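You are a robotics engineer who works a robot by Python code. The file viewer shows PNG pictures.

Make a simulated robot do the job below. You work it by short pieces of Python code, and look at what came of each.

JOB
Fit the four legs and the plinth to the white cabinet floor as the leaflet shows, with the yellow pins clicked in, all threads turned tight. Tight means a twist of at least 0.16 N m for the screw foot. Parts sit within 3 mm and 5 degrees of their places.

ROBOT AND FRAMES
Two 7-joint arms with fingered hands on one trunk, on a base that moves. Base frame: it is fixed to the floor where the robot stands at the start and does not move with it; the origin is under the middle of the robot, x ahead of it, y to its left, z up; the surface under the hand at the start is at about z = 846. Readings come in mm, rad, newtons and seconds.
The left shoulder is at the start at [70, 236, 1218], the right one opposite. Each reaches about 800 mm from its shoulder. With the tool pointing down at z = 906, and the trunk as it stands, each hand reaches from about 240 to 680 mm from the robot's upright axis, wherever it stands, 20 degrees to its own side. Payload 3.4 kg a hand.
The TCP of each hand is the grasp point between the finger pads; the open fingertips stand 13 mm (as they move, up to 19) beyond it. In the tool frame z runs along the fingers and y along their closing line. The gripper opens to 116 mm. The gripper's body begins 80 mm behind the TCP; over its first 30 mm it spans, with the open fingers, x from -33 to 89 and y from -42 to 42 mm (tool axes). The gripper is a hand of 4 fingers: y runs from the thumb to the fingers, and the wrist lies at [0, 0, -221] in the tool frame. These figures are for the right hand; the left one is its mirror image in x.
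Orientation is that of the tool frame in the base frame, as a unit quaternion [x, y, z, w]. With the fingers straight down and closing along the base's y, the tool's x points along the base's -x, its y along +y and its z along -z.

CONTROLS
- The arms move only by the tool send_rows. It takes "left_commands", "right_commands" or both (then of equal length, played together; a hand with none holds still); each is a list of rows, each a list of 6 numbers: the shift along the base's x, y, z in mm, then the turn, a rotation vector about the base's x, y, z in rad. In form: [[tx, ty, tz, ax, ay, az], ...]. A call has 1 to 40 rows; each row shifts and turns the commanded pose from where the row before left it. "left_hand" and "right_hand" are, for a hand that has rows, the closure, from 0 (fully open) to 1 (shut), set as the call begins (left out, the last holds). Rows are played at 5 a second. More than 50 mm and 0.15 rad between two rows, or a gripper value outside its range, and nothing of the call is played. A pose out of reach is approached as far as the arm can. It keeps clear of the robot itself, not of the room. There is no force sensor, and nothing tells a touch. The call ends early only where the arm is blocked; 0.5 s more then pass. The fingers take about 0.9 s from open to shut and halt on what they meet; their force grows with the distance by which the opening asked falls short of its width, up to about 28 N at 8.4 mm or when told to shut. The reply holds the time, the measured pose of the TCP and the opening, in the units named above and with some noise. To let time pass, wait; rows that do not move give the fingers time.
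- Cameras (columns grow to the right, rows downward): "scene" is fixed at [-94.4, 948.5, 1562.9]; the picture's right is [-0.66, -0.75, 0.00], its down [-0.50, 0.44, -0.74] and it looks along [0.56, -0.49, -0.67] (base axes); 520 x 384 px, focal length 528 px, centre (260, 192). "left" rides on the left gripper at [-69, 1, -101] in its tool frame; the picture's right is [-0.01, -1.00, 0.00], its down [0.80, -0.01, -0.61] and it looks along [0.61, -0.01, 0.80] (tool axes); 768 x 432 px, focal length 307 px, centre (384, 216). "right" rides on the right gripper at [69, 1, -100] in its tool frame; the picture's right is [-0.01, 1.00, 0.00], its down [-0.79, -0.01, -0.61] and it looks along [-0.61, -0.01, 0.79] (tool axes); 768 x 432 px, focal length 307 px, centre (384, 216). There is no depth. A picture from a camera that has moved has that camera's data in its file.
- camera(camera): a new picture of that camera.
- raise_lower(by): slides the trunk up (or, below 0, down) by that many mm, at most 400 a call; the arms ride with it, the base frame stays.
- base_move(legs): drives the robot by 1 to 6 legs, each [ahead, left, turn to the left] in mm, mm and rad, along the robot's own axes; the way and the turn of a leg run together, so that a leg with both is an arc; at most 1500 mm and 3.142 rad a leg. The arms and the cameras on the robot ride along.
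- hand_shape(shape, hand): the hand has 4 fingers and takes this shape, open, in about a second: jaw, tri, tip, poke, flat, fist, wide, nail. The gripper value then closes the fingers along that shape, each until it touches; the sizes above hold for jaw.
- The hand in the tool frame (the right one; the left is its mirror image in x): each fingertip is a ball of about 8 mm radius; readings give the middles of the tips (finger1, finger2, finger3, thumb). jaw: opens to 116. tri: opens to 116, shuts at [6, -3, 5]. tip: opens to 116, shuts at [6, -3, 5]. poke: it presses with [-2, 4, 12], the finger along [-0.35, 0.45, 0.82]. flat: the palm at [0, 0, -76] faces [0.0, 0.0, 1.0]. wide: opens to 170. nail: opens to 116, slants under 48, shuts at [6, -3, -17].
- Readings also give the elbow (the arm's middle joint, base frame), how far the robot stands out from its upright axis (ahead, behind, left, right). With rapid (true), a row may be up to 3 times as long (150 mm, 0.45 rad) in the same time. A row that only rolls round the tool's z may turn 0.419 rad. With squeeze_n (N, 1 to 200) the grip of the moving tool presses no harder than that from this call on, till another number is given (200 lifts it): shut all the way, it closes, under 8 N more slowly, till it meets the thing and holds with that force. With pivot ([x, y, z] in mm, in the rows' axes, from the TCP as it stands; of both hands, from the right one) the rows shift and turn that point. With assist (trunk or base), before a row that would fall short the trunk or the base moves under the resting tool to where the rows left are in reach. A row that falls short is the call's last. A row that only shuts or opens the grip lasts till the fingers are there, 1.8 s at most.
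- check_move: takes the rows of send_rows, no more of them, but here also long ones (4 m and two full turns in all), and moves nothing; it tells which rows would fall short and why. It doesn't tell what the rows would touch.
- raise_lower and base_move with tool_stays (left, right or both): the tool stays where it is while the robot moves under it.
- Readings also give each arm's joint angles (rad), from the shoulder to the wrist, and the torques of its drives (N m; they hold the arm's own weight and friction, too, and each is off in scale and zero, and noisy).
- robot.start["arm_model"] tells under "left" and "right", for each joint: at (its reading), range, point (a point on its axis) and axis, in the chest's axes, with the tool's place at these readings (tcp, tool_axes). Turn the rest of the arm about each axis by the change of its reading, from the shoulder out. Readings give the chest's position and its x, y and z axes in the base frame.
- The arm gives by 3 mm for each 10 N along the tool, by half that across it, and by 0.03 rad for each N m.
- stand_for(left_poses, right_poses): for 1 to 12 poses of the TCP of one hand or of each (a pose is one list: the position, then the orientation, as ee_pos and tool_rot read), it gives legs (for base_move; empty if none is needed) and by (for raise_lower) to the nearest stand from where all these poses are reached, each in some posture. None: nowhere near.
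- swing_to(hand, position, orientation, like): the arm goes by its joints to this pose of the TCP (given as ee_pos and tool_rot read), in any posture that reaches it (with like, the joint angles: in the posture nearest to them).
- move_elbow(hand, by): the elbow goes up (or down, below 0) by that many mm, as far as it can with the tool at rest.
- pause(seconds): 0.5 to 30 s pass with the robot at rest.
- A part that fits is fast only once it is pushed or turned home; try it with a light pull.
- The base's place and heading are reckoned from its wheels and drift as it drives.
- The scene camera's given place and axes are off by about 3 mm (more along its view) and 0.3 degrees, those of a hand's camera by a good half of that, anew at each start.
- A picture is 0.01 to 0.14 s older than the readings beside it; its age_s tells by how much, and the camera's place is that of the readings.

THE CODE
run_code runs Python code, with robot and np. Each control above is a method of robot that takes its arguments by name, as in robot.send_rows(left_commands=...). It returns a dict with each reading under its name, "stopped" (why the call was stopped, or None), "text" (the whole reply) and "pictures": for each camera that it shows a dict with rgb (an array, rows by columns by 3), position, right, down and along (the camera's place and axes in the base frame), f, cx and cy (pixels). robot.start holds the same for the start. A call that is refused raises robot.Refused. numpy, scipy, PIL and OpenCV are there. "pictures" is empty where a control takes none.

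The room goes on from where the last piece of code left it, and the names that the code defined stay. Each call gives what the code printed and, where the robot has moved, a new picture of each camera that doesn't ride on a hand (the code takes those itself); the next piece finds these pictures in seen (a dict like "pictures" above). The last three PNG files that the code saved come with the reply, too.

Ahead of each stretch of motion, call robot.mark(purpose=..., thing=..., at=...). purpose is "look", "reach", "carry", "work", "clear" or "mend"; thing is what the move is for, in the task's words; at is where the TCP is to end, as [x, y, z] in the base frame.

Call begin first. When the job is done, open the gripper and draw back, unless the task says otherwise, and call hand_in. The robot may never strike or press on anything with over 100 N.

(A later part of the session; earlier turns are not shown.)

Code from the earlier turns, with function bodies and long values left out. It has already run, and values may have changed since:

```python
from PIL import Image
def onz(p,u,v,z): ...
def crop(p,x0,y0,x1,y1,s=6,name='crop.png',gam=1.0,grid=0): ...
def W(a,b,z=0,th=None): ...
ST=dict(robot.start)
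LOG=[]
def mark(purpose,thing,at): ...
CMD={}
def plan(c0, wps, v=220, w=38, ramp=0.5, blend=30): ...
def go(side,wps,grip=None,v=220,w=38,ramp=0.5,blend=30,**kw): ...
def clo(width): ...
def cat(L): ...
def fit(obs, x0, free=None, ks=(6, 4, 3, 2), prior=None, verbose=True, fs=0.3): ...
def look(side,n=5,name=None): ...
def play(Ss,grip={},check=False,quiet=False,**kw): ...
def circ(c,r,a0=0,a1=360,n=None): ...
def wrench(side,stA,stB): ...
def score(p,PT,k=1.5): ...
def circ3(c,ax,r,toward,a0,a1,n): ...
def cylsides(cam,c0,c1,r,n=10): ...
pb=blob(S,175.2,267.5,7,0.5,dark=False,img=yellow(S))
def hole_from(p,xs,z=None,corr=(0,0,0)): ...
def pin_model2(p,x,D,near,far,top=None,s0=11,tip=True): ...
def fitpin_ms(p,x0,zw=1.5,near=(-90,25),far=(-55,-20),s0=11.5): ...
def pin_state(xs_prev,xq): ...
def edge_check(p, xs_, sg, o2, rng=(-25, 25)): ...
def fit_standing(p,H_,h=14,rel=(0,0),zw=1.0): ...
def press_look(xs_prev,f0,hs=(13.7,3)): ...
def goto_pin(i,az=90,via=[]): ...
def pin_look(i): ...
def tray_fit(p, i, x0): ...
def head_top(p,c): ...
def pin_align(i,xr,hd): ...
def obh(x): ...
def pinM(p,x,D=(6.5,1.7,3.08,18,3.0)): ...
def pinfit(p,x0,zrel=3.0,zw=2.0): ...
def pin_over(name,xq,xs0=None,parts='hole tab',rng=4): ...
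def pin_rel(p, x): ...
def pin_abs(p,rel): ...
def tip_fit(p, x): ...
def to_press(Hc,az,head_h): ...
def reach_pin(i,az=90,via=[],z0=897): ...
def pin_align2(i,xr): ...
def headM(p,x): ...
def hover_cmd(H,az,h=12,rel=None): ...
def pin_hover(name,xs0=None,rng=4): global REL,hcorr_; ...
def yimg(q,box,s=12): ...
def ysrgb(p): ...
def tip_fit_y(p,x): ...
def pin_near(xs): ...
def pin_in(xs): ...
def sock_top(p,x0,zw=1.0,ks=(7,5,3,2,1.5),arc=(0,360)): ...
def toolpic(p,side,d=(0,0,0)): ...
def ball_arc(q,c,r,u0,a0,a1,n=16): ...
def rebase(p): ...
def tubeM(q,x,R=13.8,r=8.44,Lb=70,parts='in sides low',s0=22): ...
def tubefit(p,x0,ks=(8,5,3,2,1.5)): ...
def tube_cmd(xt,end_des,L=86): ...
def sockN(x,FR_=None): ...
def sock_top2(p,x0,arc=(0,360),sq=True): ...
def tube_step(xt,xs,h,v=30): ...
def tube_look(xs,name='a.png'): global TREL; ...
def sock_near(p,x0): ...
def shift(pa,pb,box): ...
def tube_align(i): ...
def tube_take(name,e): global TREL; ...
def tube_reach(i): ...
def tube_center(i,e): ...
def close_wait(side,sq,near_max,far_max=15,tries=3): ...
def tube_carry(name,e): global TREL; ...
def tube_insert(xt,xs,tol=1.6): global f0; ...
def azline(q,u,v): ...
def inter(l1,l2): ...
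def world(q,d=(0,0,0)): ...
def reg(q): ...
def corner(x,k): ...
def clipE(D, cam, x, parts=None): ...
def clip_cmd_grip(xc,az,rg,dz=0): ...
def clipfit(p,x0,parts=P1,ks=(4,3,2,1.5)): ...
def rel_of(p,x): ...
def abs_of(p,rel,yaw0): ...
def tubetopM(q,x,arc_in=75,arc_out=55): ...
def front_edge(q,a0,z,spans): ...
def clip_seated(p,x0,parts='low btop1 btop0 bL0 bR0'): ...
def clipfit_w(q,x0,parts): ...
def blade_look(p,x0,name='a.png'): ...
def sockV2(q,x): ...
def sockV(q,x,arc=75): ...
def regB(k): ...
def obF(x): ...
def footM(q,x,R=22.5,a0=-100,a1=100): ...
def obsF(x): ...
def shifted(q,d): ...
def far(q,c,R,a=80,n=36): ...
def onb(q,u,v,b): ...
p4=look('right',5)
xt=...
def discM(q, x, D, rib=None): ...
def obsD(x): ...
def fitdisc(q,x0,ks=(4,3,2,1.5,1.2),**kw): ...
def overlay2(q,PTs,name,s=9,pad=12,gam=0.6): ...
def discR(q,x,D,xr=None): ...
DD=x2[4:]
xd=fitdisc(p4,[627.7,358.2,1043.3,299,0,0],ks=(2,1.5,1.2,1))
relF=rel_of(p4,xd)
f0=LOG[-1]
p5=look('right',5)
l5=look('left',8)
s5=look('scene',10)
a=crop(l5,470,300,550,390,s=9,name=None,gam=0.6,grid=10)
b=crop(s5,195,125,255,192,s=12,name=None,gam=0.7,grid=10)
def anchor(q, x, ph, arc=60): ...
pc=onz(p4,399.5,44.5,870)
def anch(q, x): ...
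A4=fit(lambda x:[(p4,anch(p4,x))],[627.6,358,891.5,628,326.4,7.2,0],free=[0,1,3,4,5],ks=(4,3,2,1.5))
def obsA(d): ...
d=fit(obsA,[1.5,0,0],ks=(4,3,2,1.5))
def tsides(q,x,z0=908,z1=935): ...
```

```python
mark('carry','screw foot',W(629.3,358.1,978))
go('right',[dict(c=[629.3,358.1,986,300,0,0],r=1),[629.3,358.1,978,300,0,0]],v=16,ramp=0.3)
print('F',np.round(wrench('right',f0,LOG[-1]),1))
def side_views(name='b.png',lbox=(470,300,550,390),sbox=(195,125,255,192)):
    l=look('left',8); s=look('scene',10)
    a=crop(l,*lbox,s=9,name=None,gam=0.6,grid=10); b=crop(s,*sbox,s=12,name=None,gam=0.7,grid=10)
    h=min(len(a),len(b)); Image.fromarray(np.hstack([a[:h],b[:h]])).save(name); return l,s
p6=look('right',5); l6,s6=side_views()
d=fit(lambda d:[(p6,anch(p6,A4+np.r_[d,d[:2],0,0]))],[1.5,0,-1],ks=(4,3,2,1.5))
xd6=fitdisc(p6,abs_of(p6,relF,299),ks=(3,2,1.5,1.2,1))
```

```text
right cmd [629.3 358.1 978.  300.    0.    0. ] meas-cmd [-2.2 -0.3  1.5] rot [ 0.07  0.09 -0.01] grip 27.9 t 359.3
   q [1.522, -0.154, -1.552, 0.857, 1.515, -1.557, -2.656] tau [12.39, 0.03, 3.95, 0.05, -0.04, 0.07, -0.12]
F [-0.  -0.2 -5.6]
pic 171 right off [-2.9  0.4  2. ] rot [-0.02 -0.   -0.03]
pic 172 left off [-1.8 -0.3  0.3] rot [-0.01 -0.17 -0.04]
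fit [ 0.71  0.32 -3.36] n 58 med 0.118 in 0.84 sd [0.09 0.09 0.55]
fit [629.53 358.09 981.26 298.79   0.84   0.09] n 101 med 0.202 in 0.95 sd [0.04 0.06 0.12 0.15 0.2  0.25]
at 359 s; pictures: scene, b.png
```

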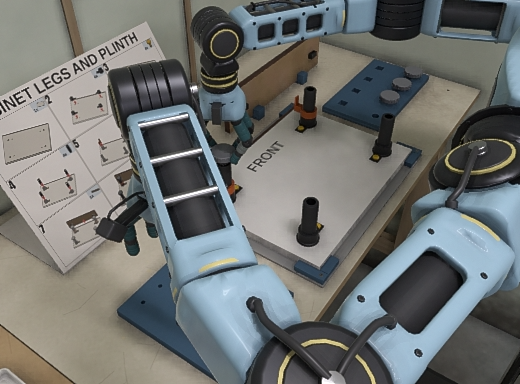

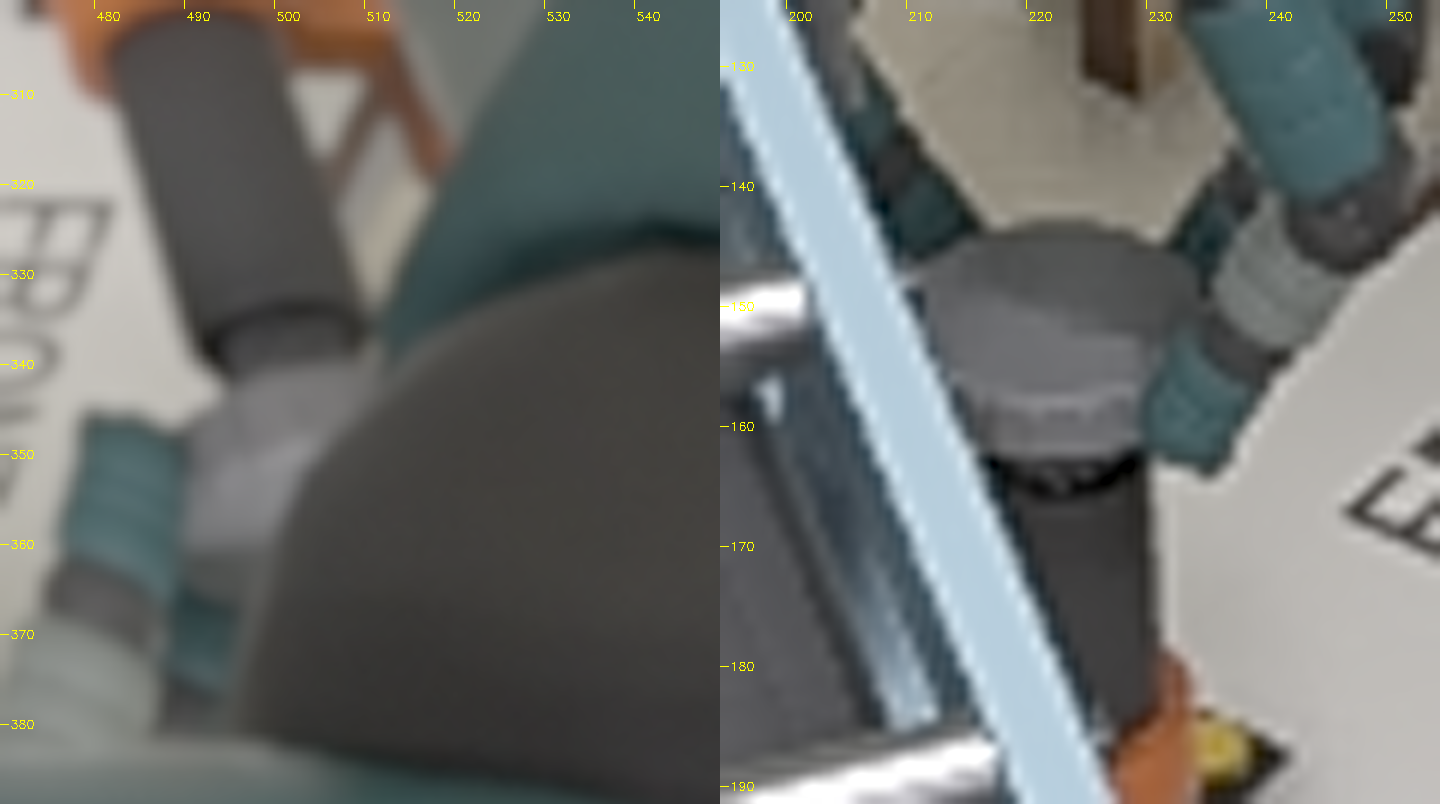

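```python
def leg_state(q,A,d0,xguess,top_dz):
    d=fit(lambda d:[(q,anch(q,A+np.r_[d,d[:2],0,0]))],d0,ks=(4,3,2,1.5),verbose=False)
    return d
mark('work','screw foot',W(629,358.4,977))
go('right',[[629,358.4,977,210,0,0]],w=41,ramp=0.3)
print('F',np.round(wrench('right',f0,LOG[-1]),1))
p7=look('right',5); l7,s7=side_views()
xd7=fitdisc(p7,abs_of(p7,relF,209),ks=(3,2,1.5,1.2,1))
crop(p7,260,20,500,260,s=5,name='a.png',gam=0.6,grid=20)
```

```text
right cmd [629.  358.4 977.  210.    0.    0. ] meas-cmd [-1.   1.5  1.8] rot [-0.27  0.31  0.16] grip 27.9 t 362.6
   q [1.518, -0.168, -1.543, 0.833, 1.51, -1.566, -1.1] tau [12.19, 0.67, 3.16, 0.26, -0.41, 0.15, -0.04]
F [ 1.3 -0.6 -7. ]
pic 174 right off [-1.6  0.6  2.2] rot [-0.3   0.3   0.22]
pic 175 left off [-1.6 -0.8  0.3] rot [-0.04 -0.09 -0.05]
fit [629.11 358.16 980.37 208.93  -0.52   0.37] n 93 med 0.218 in 0.87 sd [0.07 0.05 0.14 0.18 0.3  0.25]
at 363 s; pictures: scene, b.png, a.png
```

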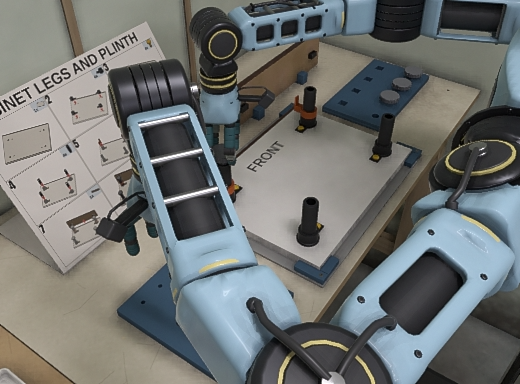

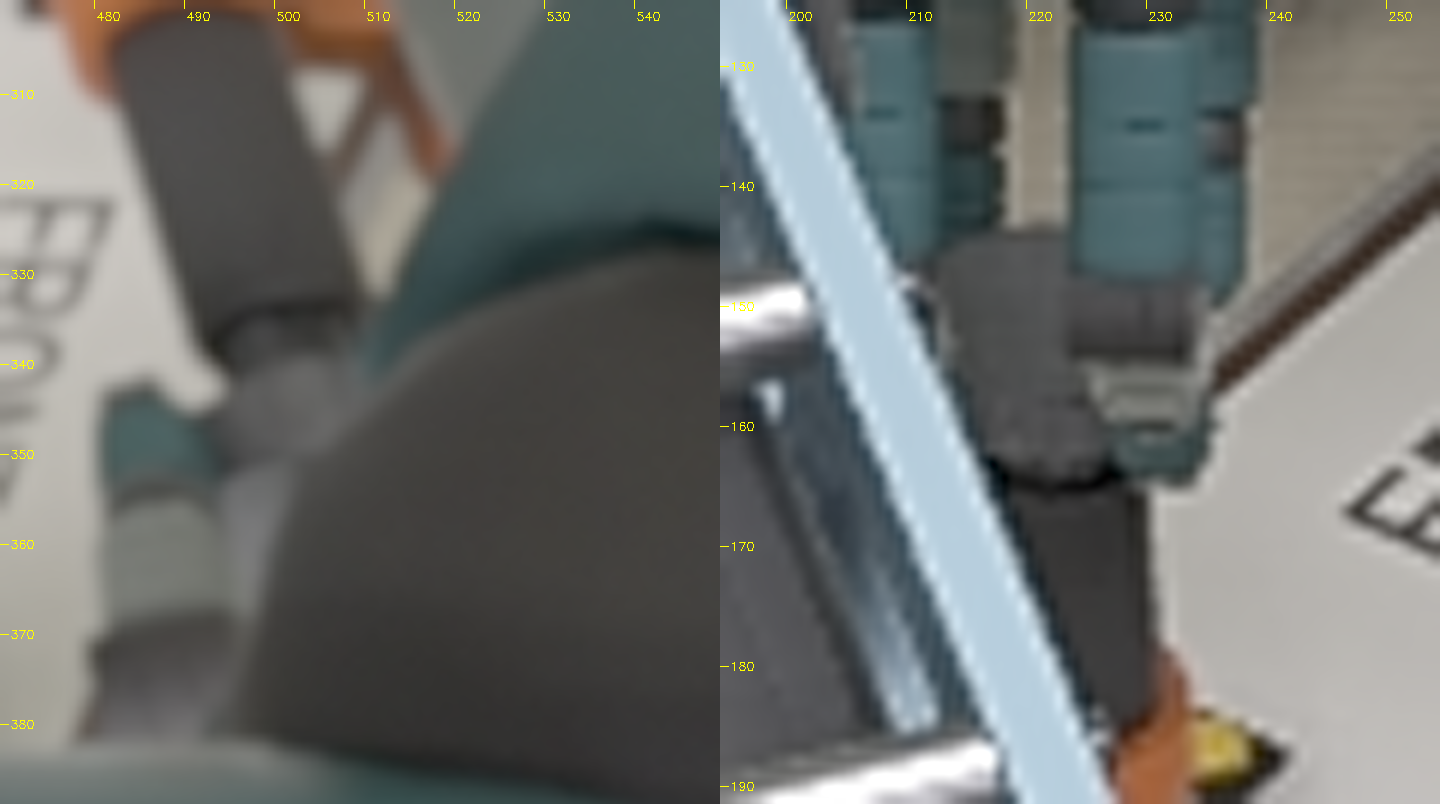

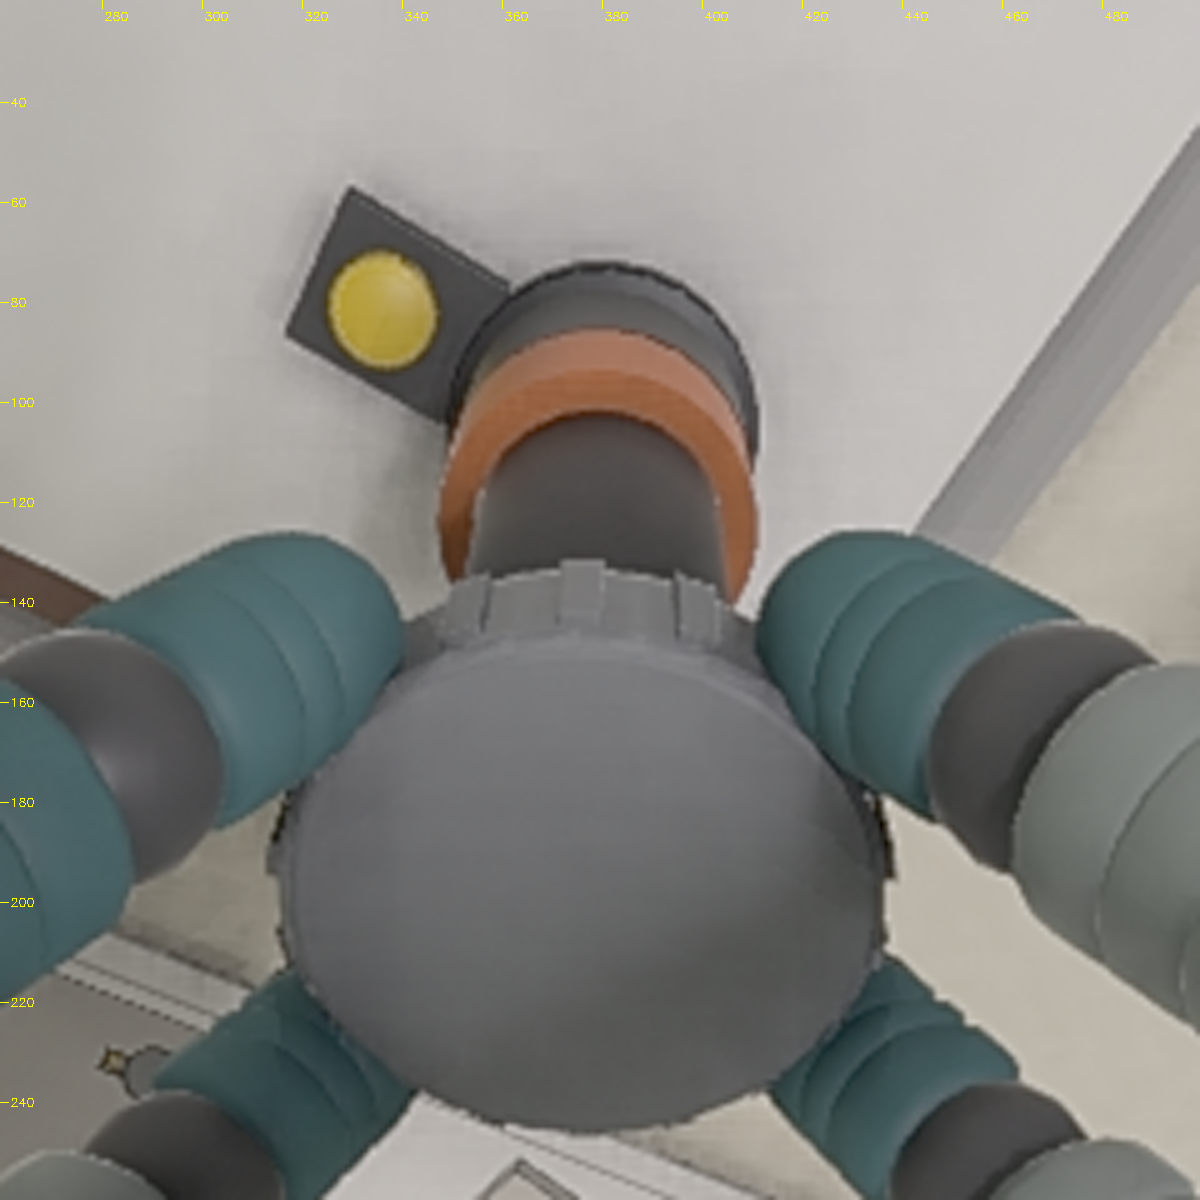

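```python
mark('work','screw foot',W(628.6,358,975))
S=plan(CMD['right'],[[628.6,358,975.2,-5,0,0]],w=75,ramp=0.4); print(len(S))
r=play({'right':S},check=True); print(r['text'][:100])
play({'right':S},rapid=True)
print('F',np.round(wrench('right',f0,LOG[-1]),1))
p8=look('right',5); l8,s8=side_views()
xd8=fitdisc(p8,abs_of(p8,relF,-6),ks=(3,2,1.5,1.2,1))
crop(p8,260,20,500,260,s=5,name='a.png',gam=0.6,grid=20)
```

```text
18
17 rows: every row is in reach
right fingertips at the last pose, as now bent (base frame): [[544.0, 483.0, 970.0], [506.0, 476.0, 970.0], [499.0, 519.0, 970.0], [537.0, 523.0, 970.0]]
every row is in reach
right fingertips at the last pose, as now bent (base frame): [[544.0, 483.0, 9
right cmd [628.6 358.  975.2  -5.    0.    0. ] meas-cmd [-2.8  0.8  2.6] rot [-0.21 -0.55  0.4 ] grip 28.9 t 366.7
   q [1.489, -0.155, -1.506, 0.864, 1.449, -1.574, 2.667] tau [12.02, -0.53, 3.27, 1.11, 0.22, 0.05, -0.11]
F [-1.3  0.5 -6.3]
pic 177 right off [-3.   0.9  2.4] rot [-0.21 -0.57  0.34]
pic 178 left off [-1.4 -0.6  0.2] rot [-0.04 -0.08 -0.04]
fit [628.69 358.25 978.7   -5.57   0.28  -0.49] n 101 med 0.191 in 0.94 sd [0.06 0.04 0.12 0.16 0.24 0.16]
at 367 s; pictures: scene, b.png, a.png
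```

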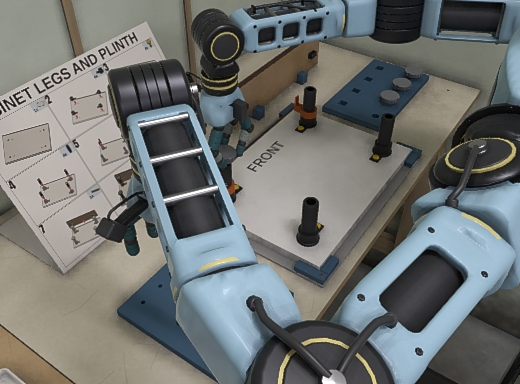

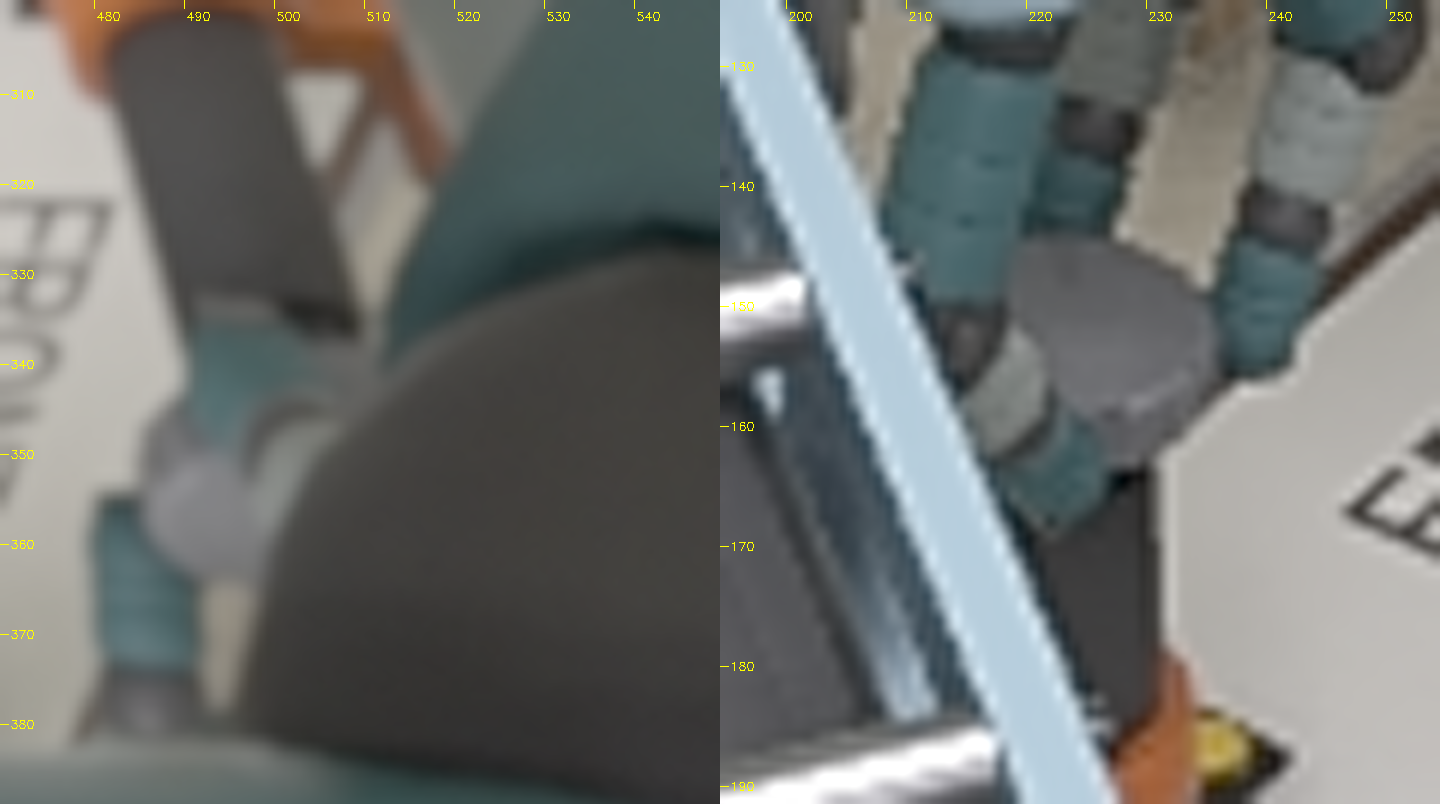

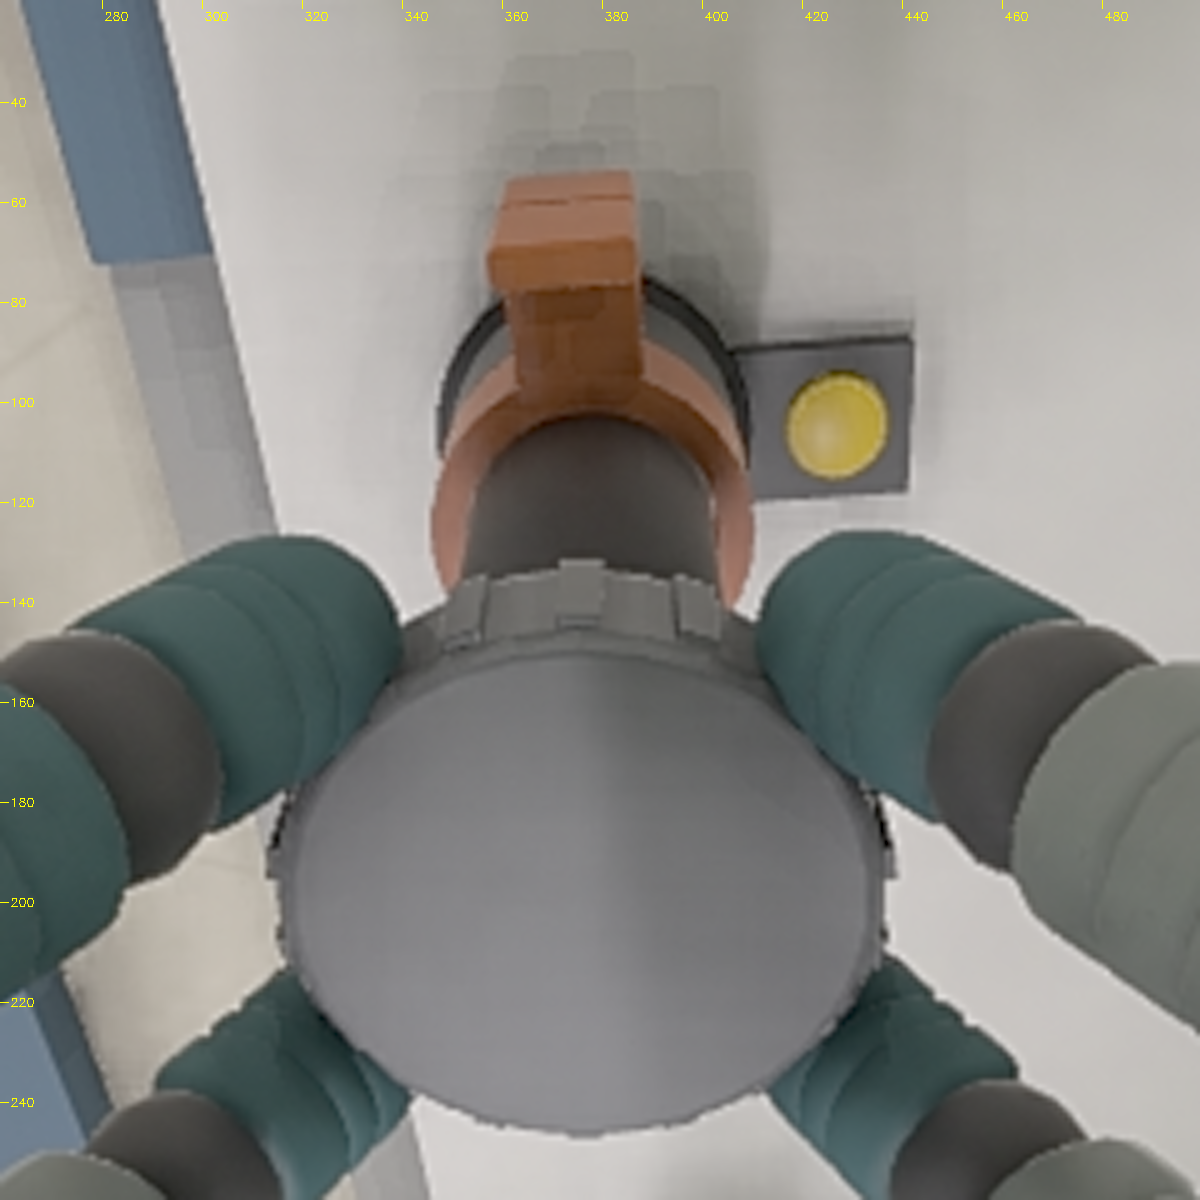

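```python
def windback(z,az,ab=None,op=46):
    c=CMD['right'].copy(); ab=c[:2] if ab is None else ab
    mark('reach','screw foot',W(ab[0],ab[1],z))
    S=plan(c,[[ab[0],ab[1],z,az,0,0]],w=120,ramp=0.35); S=np.r_[S[:1],S[:1],S]
    play({'right':S},{'right':clo(op)},rapid=True)
def disc_search(q,x0,yaws=None,**kw):
    best=None
    import io,contextlib
    for y in (np.arange(0,20,4) if yaws is None else yaws):
        x=np.array(x0,float); x[3]+=y
        with contextlib.redirect_stdout(io.StringIO()):
            x=fitdisc(q,x,ks=(5,3),free=[0,1,2,3]); x=fitdisc(q,x,ks=(2,1.5,1.2),**kw)
        sc=score(q,discR(q,x,DD))
        if best is None or sc>best[0]: best=(sc,x)
    print('disc',np.round(best[1],2),'score',round(best[0],2)); return best[1]
windback(979.7,310)
f1=LOG[-1]
p9=look('right',5)
xd9=disc_search(p9,[628.8,358.3,981.6,300,0,0])
d=fit(lambda d:[(p9,anch(p9,A4+np.r_[d,d[:2],0,0]))],[1,0,-1],ks=(4,3,2,1.5))
print('disc top above socket top',xd9[2]-A4[2]-d[2],'was',xd6[2]-A4[2]+3.36)
overlay2(p9,[discR(p9,xd9,DD),anch(p9,A4+np.r_[d,d[:2],0,0])],'a.png',s=5,pad=30)
l9,s9=side_views()
```

```text
right cmd [628.6 358.  979.7 310.    0.    0. ] meas-cmd [ 0.2  0.7 -2.9] rot [-0.19  0.12  0.25] grip 46.0 t 371.4
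   q [1.51, -0.162, -1.534, 0.845, 1.492, -1.566, -2.838] tau [16.01, 0.24, 5.4, 1.23, -0.09, 0.06, -0.01]
pic 180 right off [-0.1  1.3 -1.8] rot [-0.18  0.08  0.21]
disc [628.18 357.12 982.23 314.95   0.45  -0.02] score 0.86
fit [-0.67 -0.83 -0.4 ] n 53 med 0.107 in 0.83 sd [0.11 0.06 0.53]
disc top above socket top 91.13455898663744 was 93.11663269984102
pic 181 left off [-1.1 -0.7  0.1] rot [-0.04 -0.07 -0.04]
at 371 s; pictures: scene, a.png, b.png
```

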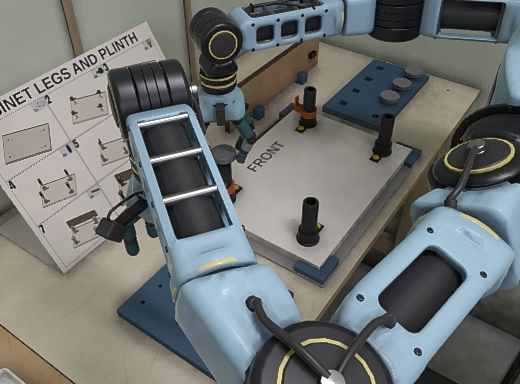

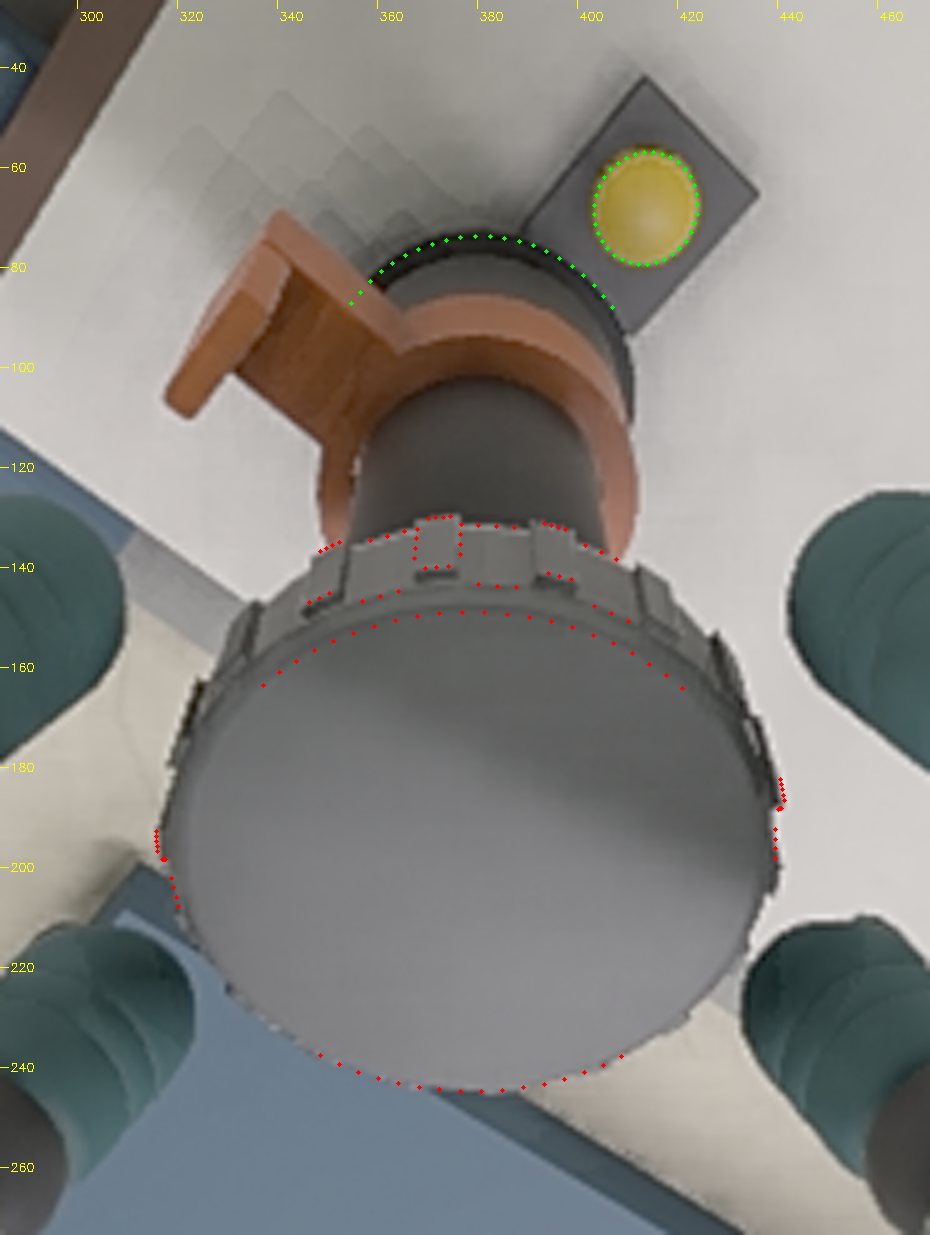

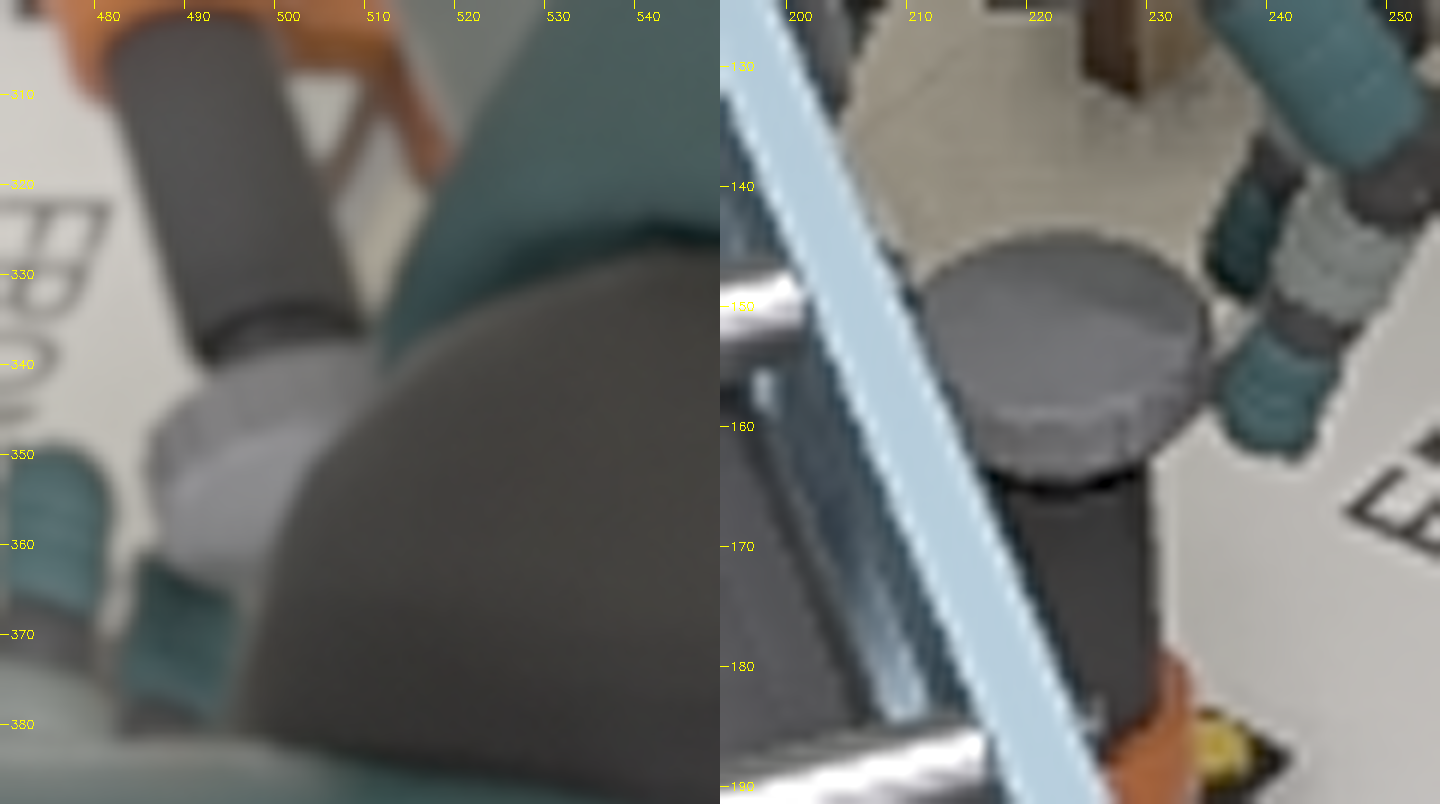

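```python
def stroke(ab,z,az1,dz,w=100,wait=4,sq=12):
    c=CMD['right'].copy(); c1=np.r_[ab,z,c[3],0,0]
    mark('work','screw foot',W(ab[0],ab[1],z-dz))
    S=plan(c1,[[ab[0],ab[1],z-dz,az1,0,0]],w=w,ramp=0.4); S=np.r_[[c],[c1]*(wait-1),S]
    play({'right':S},{'right':1.0},rapid=True,squeeze_n=sq)
stroke([628.2,357.3],980.3,-14,3.0)
print('F',np.round(wrench('right',f1,LOG[-1]),1)); print(np.round(ST['right_fingertips'],1))
p10=look('right',5)
xd10=disc_search(p10,[628.2,357.3,980,-24,0,0])
l10,s10=side_views()
```

```text
right cmd [628.2 357.3 977.3 -14.    0.    0. ] meas-cmd [-2.4  1.2 -2.9] rot [-0.11  0.03  0.11] grip 27.6 t 376.6
   q [1.492, -0.15, -1.508, 0.867, 1.463, -1.573, 2.829] tau [14.25, -1.04, 4.86, 0.43, 0.12, -0.04, -0.07]
F [-0.9  0.5 -3.4]
[[ 18.6  21.1   3.9]
 [-17.9  22.    3.7]
 [-19.8 -22.2   3.9]
 [ 19.1 -19.6   4.1]]
pic 183 right off [-2.5  1.5 -2.3] rot [-0.04 -0.04  0.06]
disc [628.29 356.69 980.04  -9.02   0.41  -0.37] score 0.9
pic 184 left off [-1.1 -0.7  0.1] rot [-0.04 -0.08 -0.04]
at 377 s; pictures: scene, b.png
```

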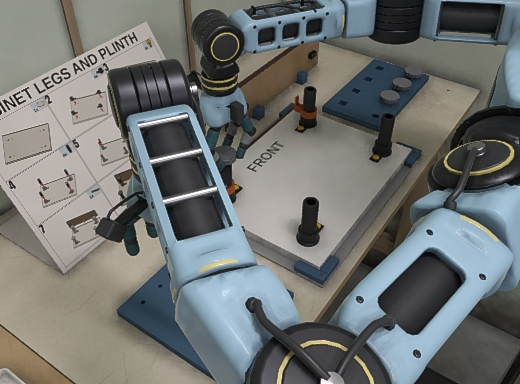

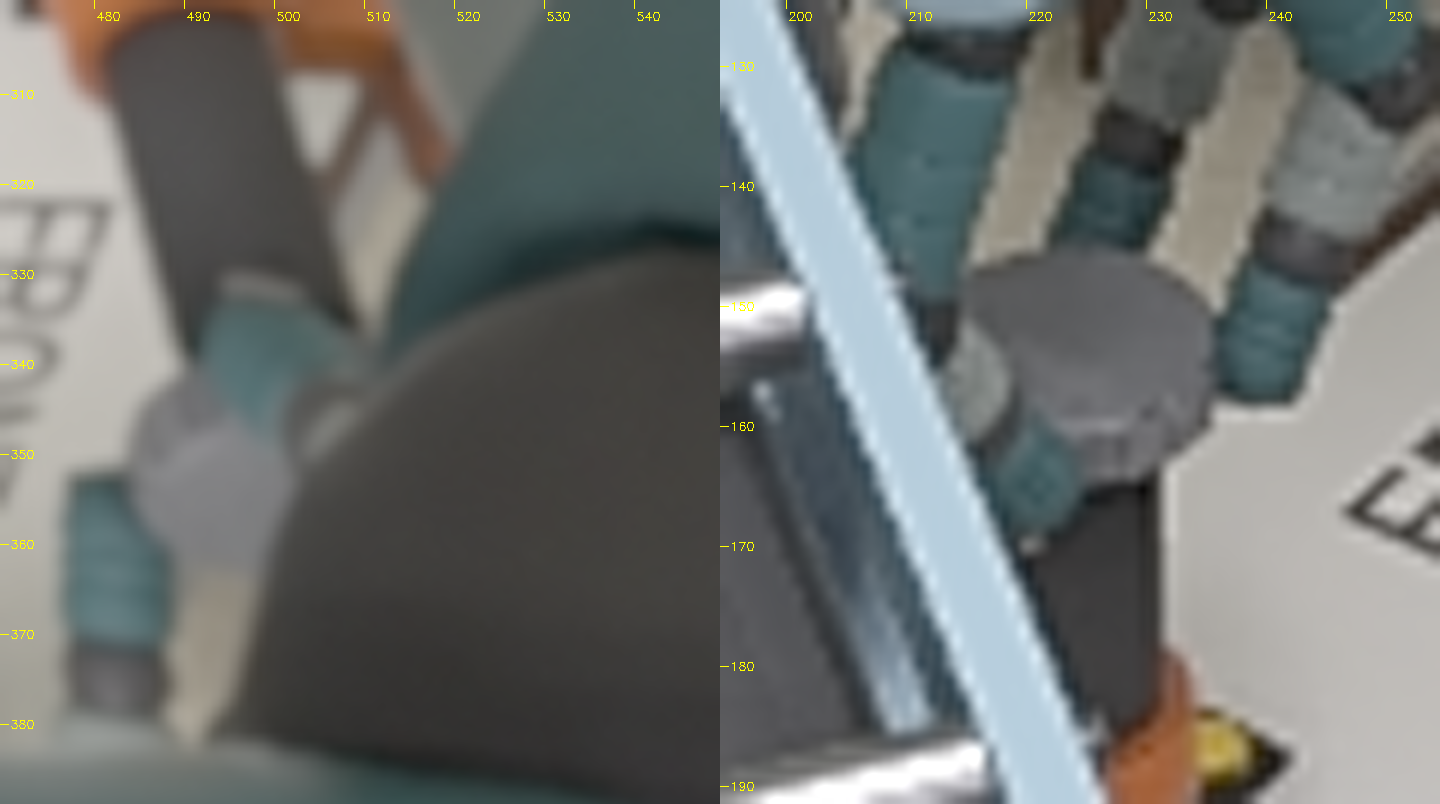

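```python
def tau7(n=1): return ST['right_joint torques'][6]
def cycle(xlast,az0,az1,A=None,dzs=None,w=100):
    # wind back, look, regrip and turn; returns disc fit, slip, torque
    global pa,pb,fA
    windback(xlast[2]-2.2,az0,ab=CMD['right'][:2]); fA=LOG[-1]
    pa=look('right',5); xa=disc_search(pa,[CMD['right'][0],CMD['right'][1],xlast[2],az0-10,0,0])
    if np.linalg.norm(xa[:2]-CMD['right'][:2])>3.5 or abs(xa[2]-xlast[2])>4: print('odd disc pose'); return xa,None,None
    ab=xa[:2]
    if A is not None:
        d=fit(lambda d:[(pa,anch(pa,A+np.r_[d,d[:2],0,0]))],[0,0,0],ks=(5,3,2,1.5),verbose=False)
        print('socket',np.round(A[:3]+d,2),'disc top over socket top',round(xa[2]-A[2]-d[2],2))
        ab=0.5*(xa[:2]+A[:2]+d[:2])
    stroke(ab,xa[2]-2.0,az1,(az0-az1)/360*3.0+0.3 if dzs is None else dzs,w=w)
    t=tau7(); print('F',np.round(wrench('right',fA,LOG[-1]),1),'tau7',t)
    pb=look('right',5); xb=disc_search(pb,[ab[0],ab[1],CMD['right'][2]+2.7,az1-10,0,0])
    slip=((xb[3]-az1)-(xa[3]-az0)+10)%20-10
    print('slip',round(slip,1),'top meas',round(xa[2]+pa['off'][2],1),'->',round(xb[2]+pb['off'][2],1),'t',ST['clock'])
    return xb,slip,t
xl=xd10
for k in range(2):
    xl,slip,t=cycle(xl,310,-14,A4)
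    if slip is None or abs(slip)>1.5 or abs(t)>0.22: break
l10,s10=side_views()
crop(pb,260,20,500,260,s=5,name='a.png',gam=0.6,grid=20)
```

```text
right cmd [628.2  357.3  977.84 310.     0.     0.  ] meas-cmd [-0.7  0.5 -3.2] rot [-0.29  0.18 -0.  ] grip 47.4 t 381.5
   q [1.525, -0.155, -1.569, 0.855, 1.531, -1.55, -2.831] tau [15.3, 0.45, 4.9, 0.97, -0.07, 0.1, -0.1]
pic 186 right off [-1.8  1.1 -2.4] rot [-0.28  0.13  0.04]
disc [628.89 357.62 980.72 311.71  -0.14   0.25] score 0.86
socket [628.34 357.89 892.48] disc top over socket top 88.24
right cmd [628.61 357.75 975.72 -14.     0.     0.  ] meas-cmd [-0.9  1.4 -2.6] rot [-0.39 -0.14 -0.  ] grip 27.9 t 386.6
   q [1.491, -0.157, -1.52, 0.857, 1.464, -1.567, 2.827] tau [15.89, -0.26, 4.69, 0.91, -0.24, -0.01, -0.02]
F [ 0.1 -0.3  0.9] tau7 -0.02
pic 187 right off [-2.1  1.4 -2.4] rot [-0.31 -0.16 -0.05]
disc [628.81 356.5  977.85 -12.09   0.85  -0.07] score 0.9
slip 0.2 top meas 978.4 -> 975.4 t 386.6
right cmd [628.61 357.75 975.65 310.     0.     0.  ] meas-cmd [-0.7  1.3 -2.1] rot [-0.38 -0.17  0.11] grip 47.0 t 391.5
   q [1.536, -0.159, -1.585, 0.855, 1.543, -1.543, -2.829] tau [15.84, -0.16, 4.68, 0.31, 0.06, 0.04, -0.09]
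pic 188 right off [-0.8  1.7 -1.8] rot [-0.39 -0.23  0.12]
disc [628.66 357.47 977.18 308.45   0.42  -0.01] score 0.86
socket [628.08 357.69 891.11] disc top over socket top 86.07
right cmd [628.37 357.58 972.18 -14.     0.     0.  ] meas-cmd [-0.1  0.9 -2.3] rot [-0.08  0.14  0.34] grip 28.6 t 397.3
   q [1.473, -0.155, -1.497, 0.859, 1.44, -1.571, 2.819] tau [15.13, -0.11, 5.07, 0.79, -0.02, 0.06, 0.0]
F [ 0.1  0.2 -0.9] tau7 0.0
pic 189 right off [-1.5  1.3 -1.8] rot [-0.04  0.07  0.23]
disc [628.86 356.73 975.07 -14.52   0.57   0.28] score 0.92
slip 1.0 top meas 975.4 -> 973.3 t 397.3
pic 190 left off [-1.3 -0.5  0.5] rot [-0.01 -0.08 -0.04]
at 397 s; pictures: scene, b.png, a.png
```

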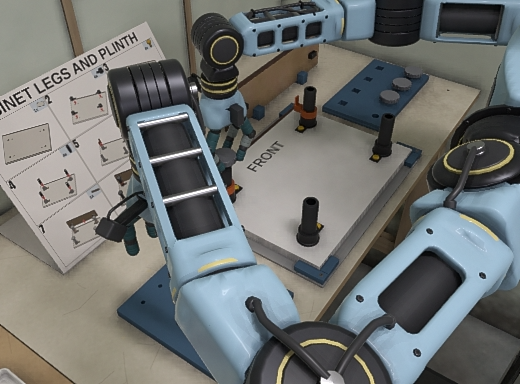

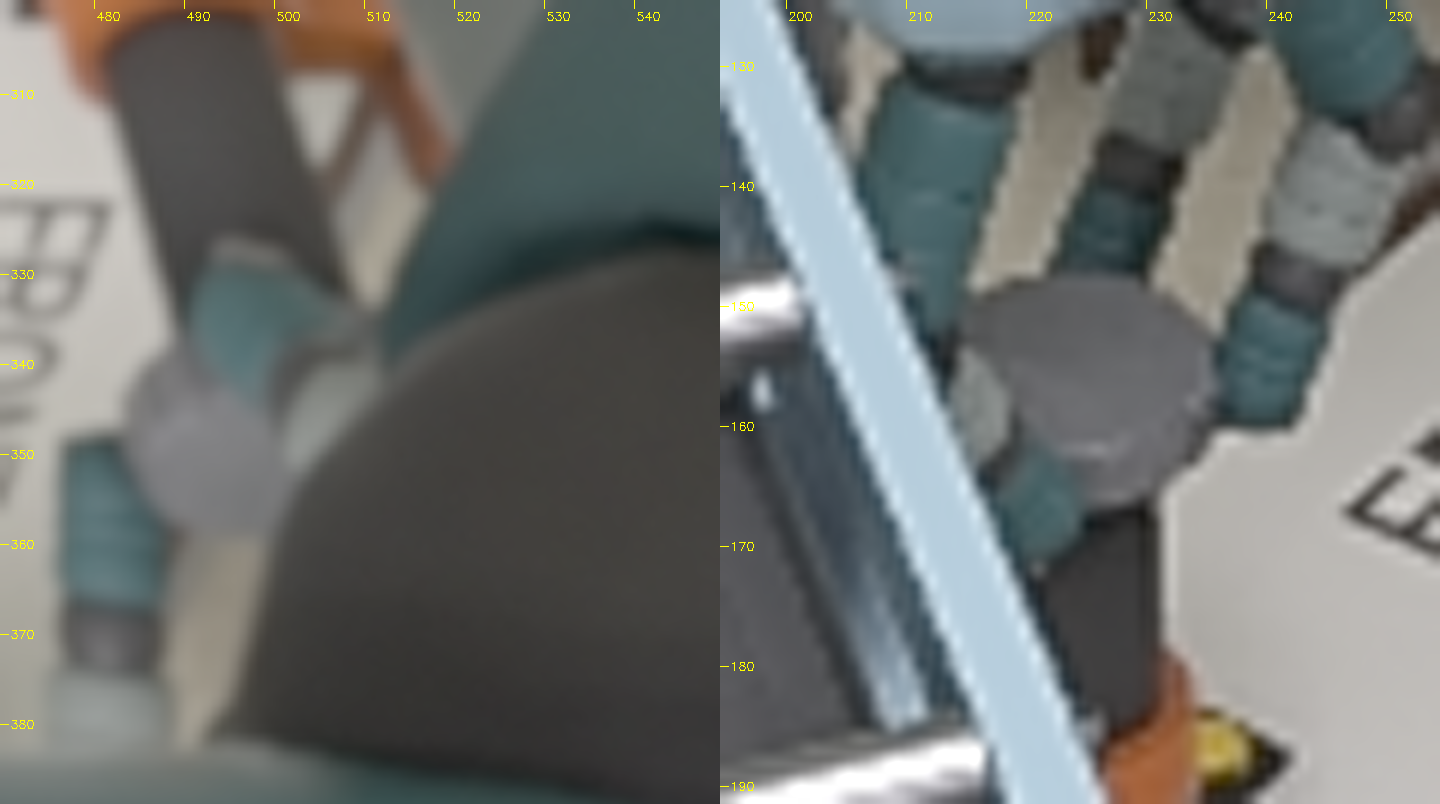

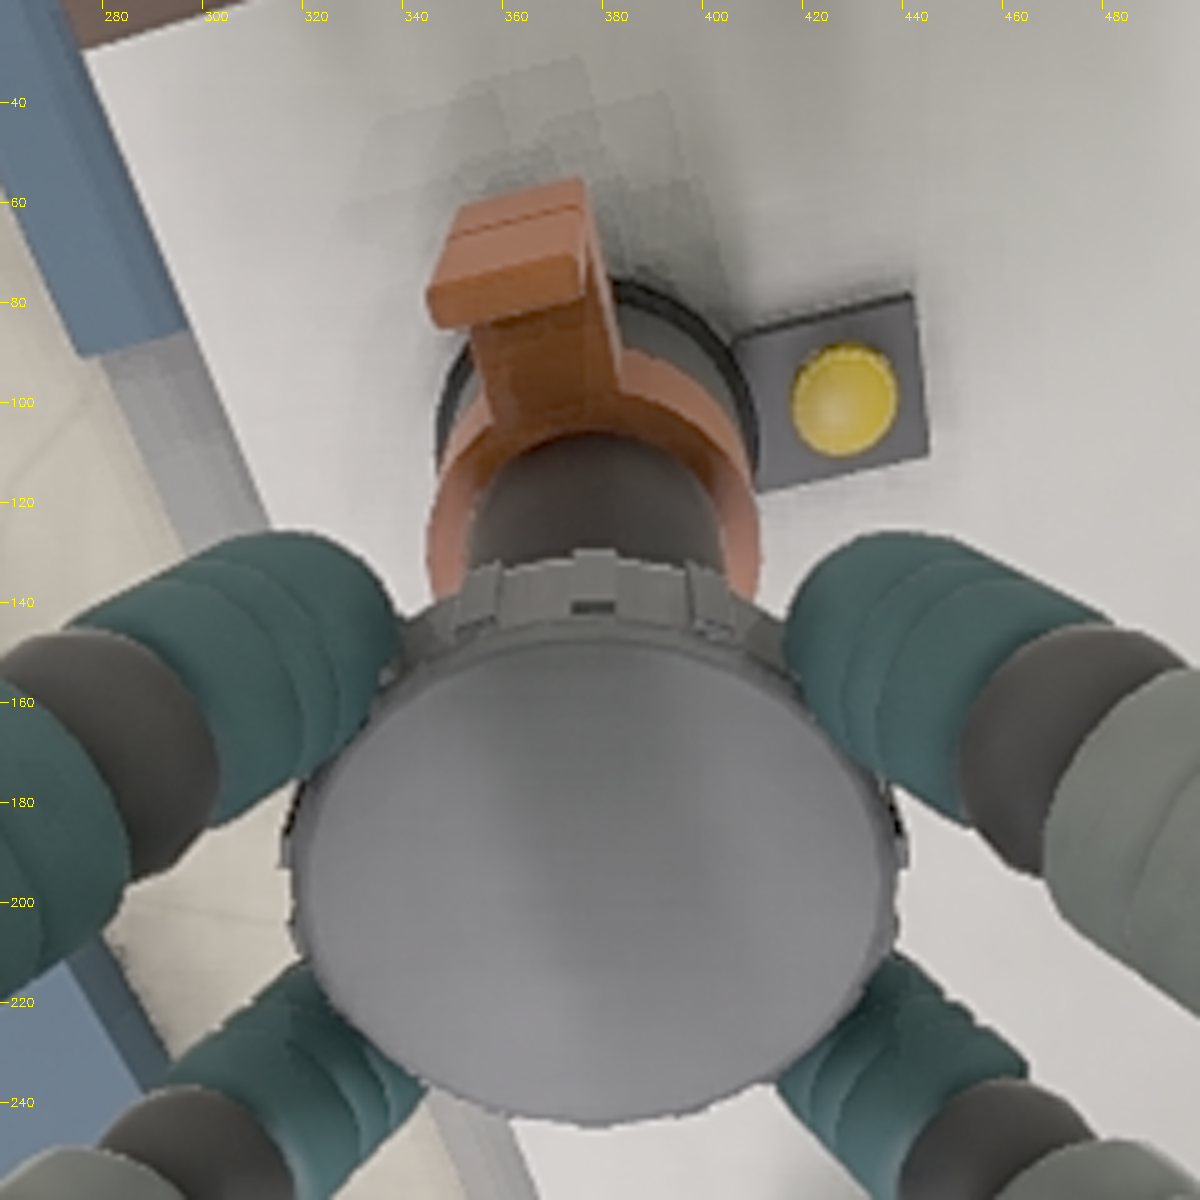

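```python
for k in range(2):
    xl,slip,t=cycle(xl,310,-14,A4)
    if slip is None or abs(slip)>1.5 or abs(t)>0.2: break
l10,s10=side_views()
crop(pb,260,20,500,260,s=5,name='a.png',gam=0.6,grid=20)
```

```text
right cmd [628.37 357.58 972.87 310.     0.     0.  ] meas-cmd [-0.5  1.9 -2.5] rot [-0.33  0.34  0.11] grip 47.3 t 402.2
   q [1.515, -0.161, -1.573, 0.85, 1.524, -1.543, -2.833] tau [15.52, -0.45, 5.32, 0.19, -0.07, 0.12, -0.17]
pic 192 right off [-1.9  1.7 -2.6] rot [-0.35  0.25  0.17]
disc [629.38 357.34 975.15 305.84   0.33   0.03] score 0.9
socket [628.73 357.54 892.11] disc top over socket top 83.03
right cmd [629.06 357.44 970.15 -14.     0.     0.  ] meas-cmd [-2.4  0.2 -3.6] rot [-0.19 -0.31  1.15] grip 31.6 t 408.0
   q [1.48, -0.154, -1.515, 0.864, 1.45, -1.562, 2.812] tau [16.18, 1.24, 4.87, 0.31, -0.6, 0.33, 0.55]
F [ 2.4 -0.7 -0.1] tau7 0.55
pic 193 right off [-3.2  0.6 -3.3] rot [-0.15 -0.34  1.09]
disc [634.8  358.25 974.72   0.48  -3.79  13.86] score 0.19
slip -1.4 top meas 972.6 -> 971.4 t 408.0
pic 194 left off [-1.4 -0.1  0.4] rot [-0.02 -0.16 -0.  ]
at 408 s; pictures: scene, b.png, a.png
```

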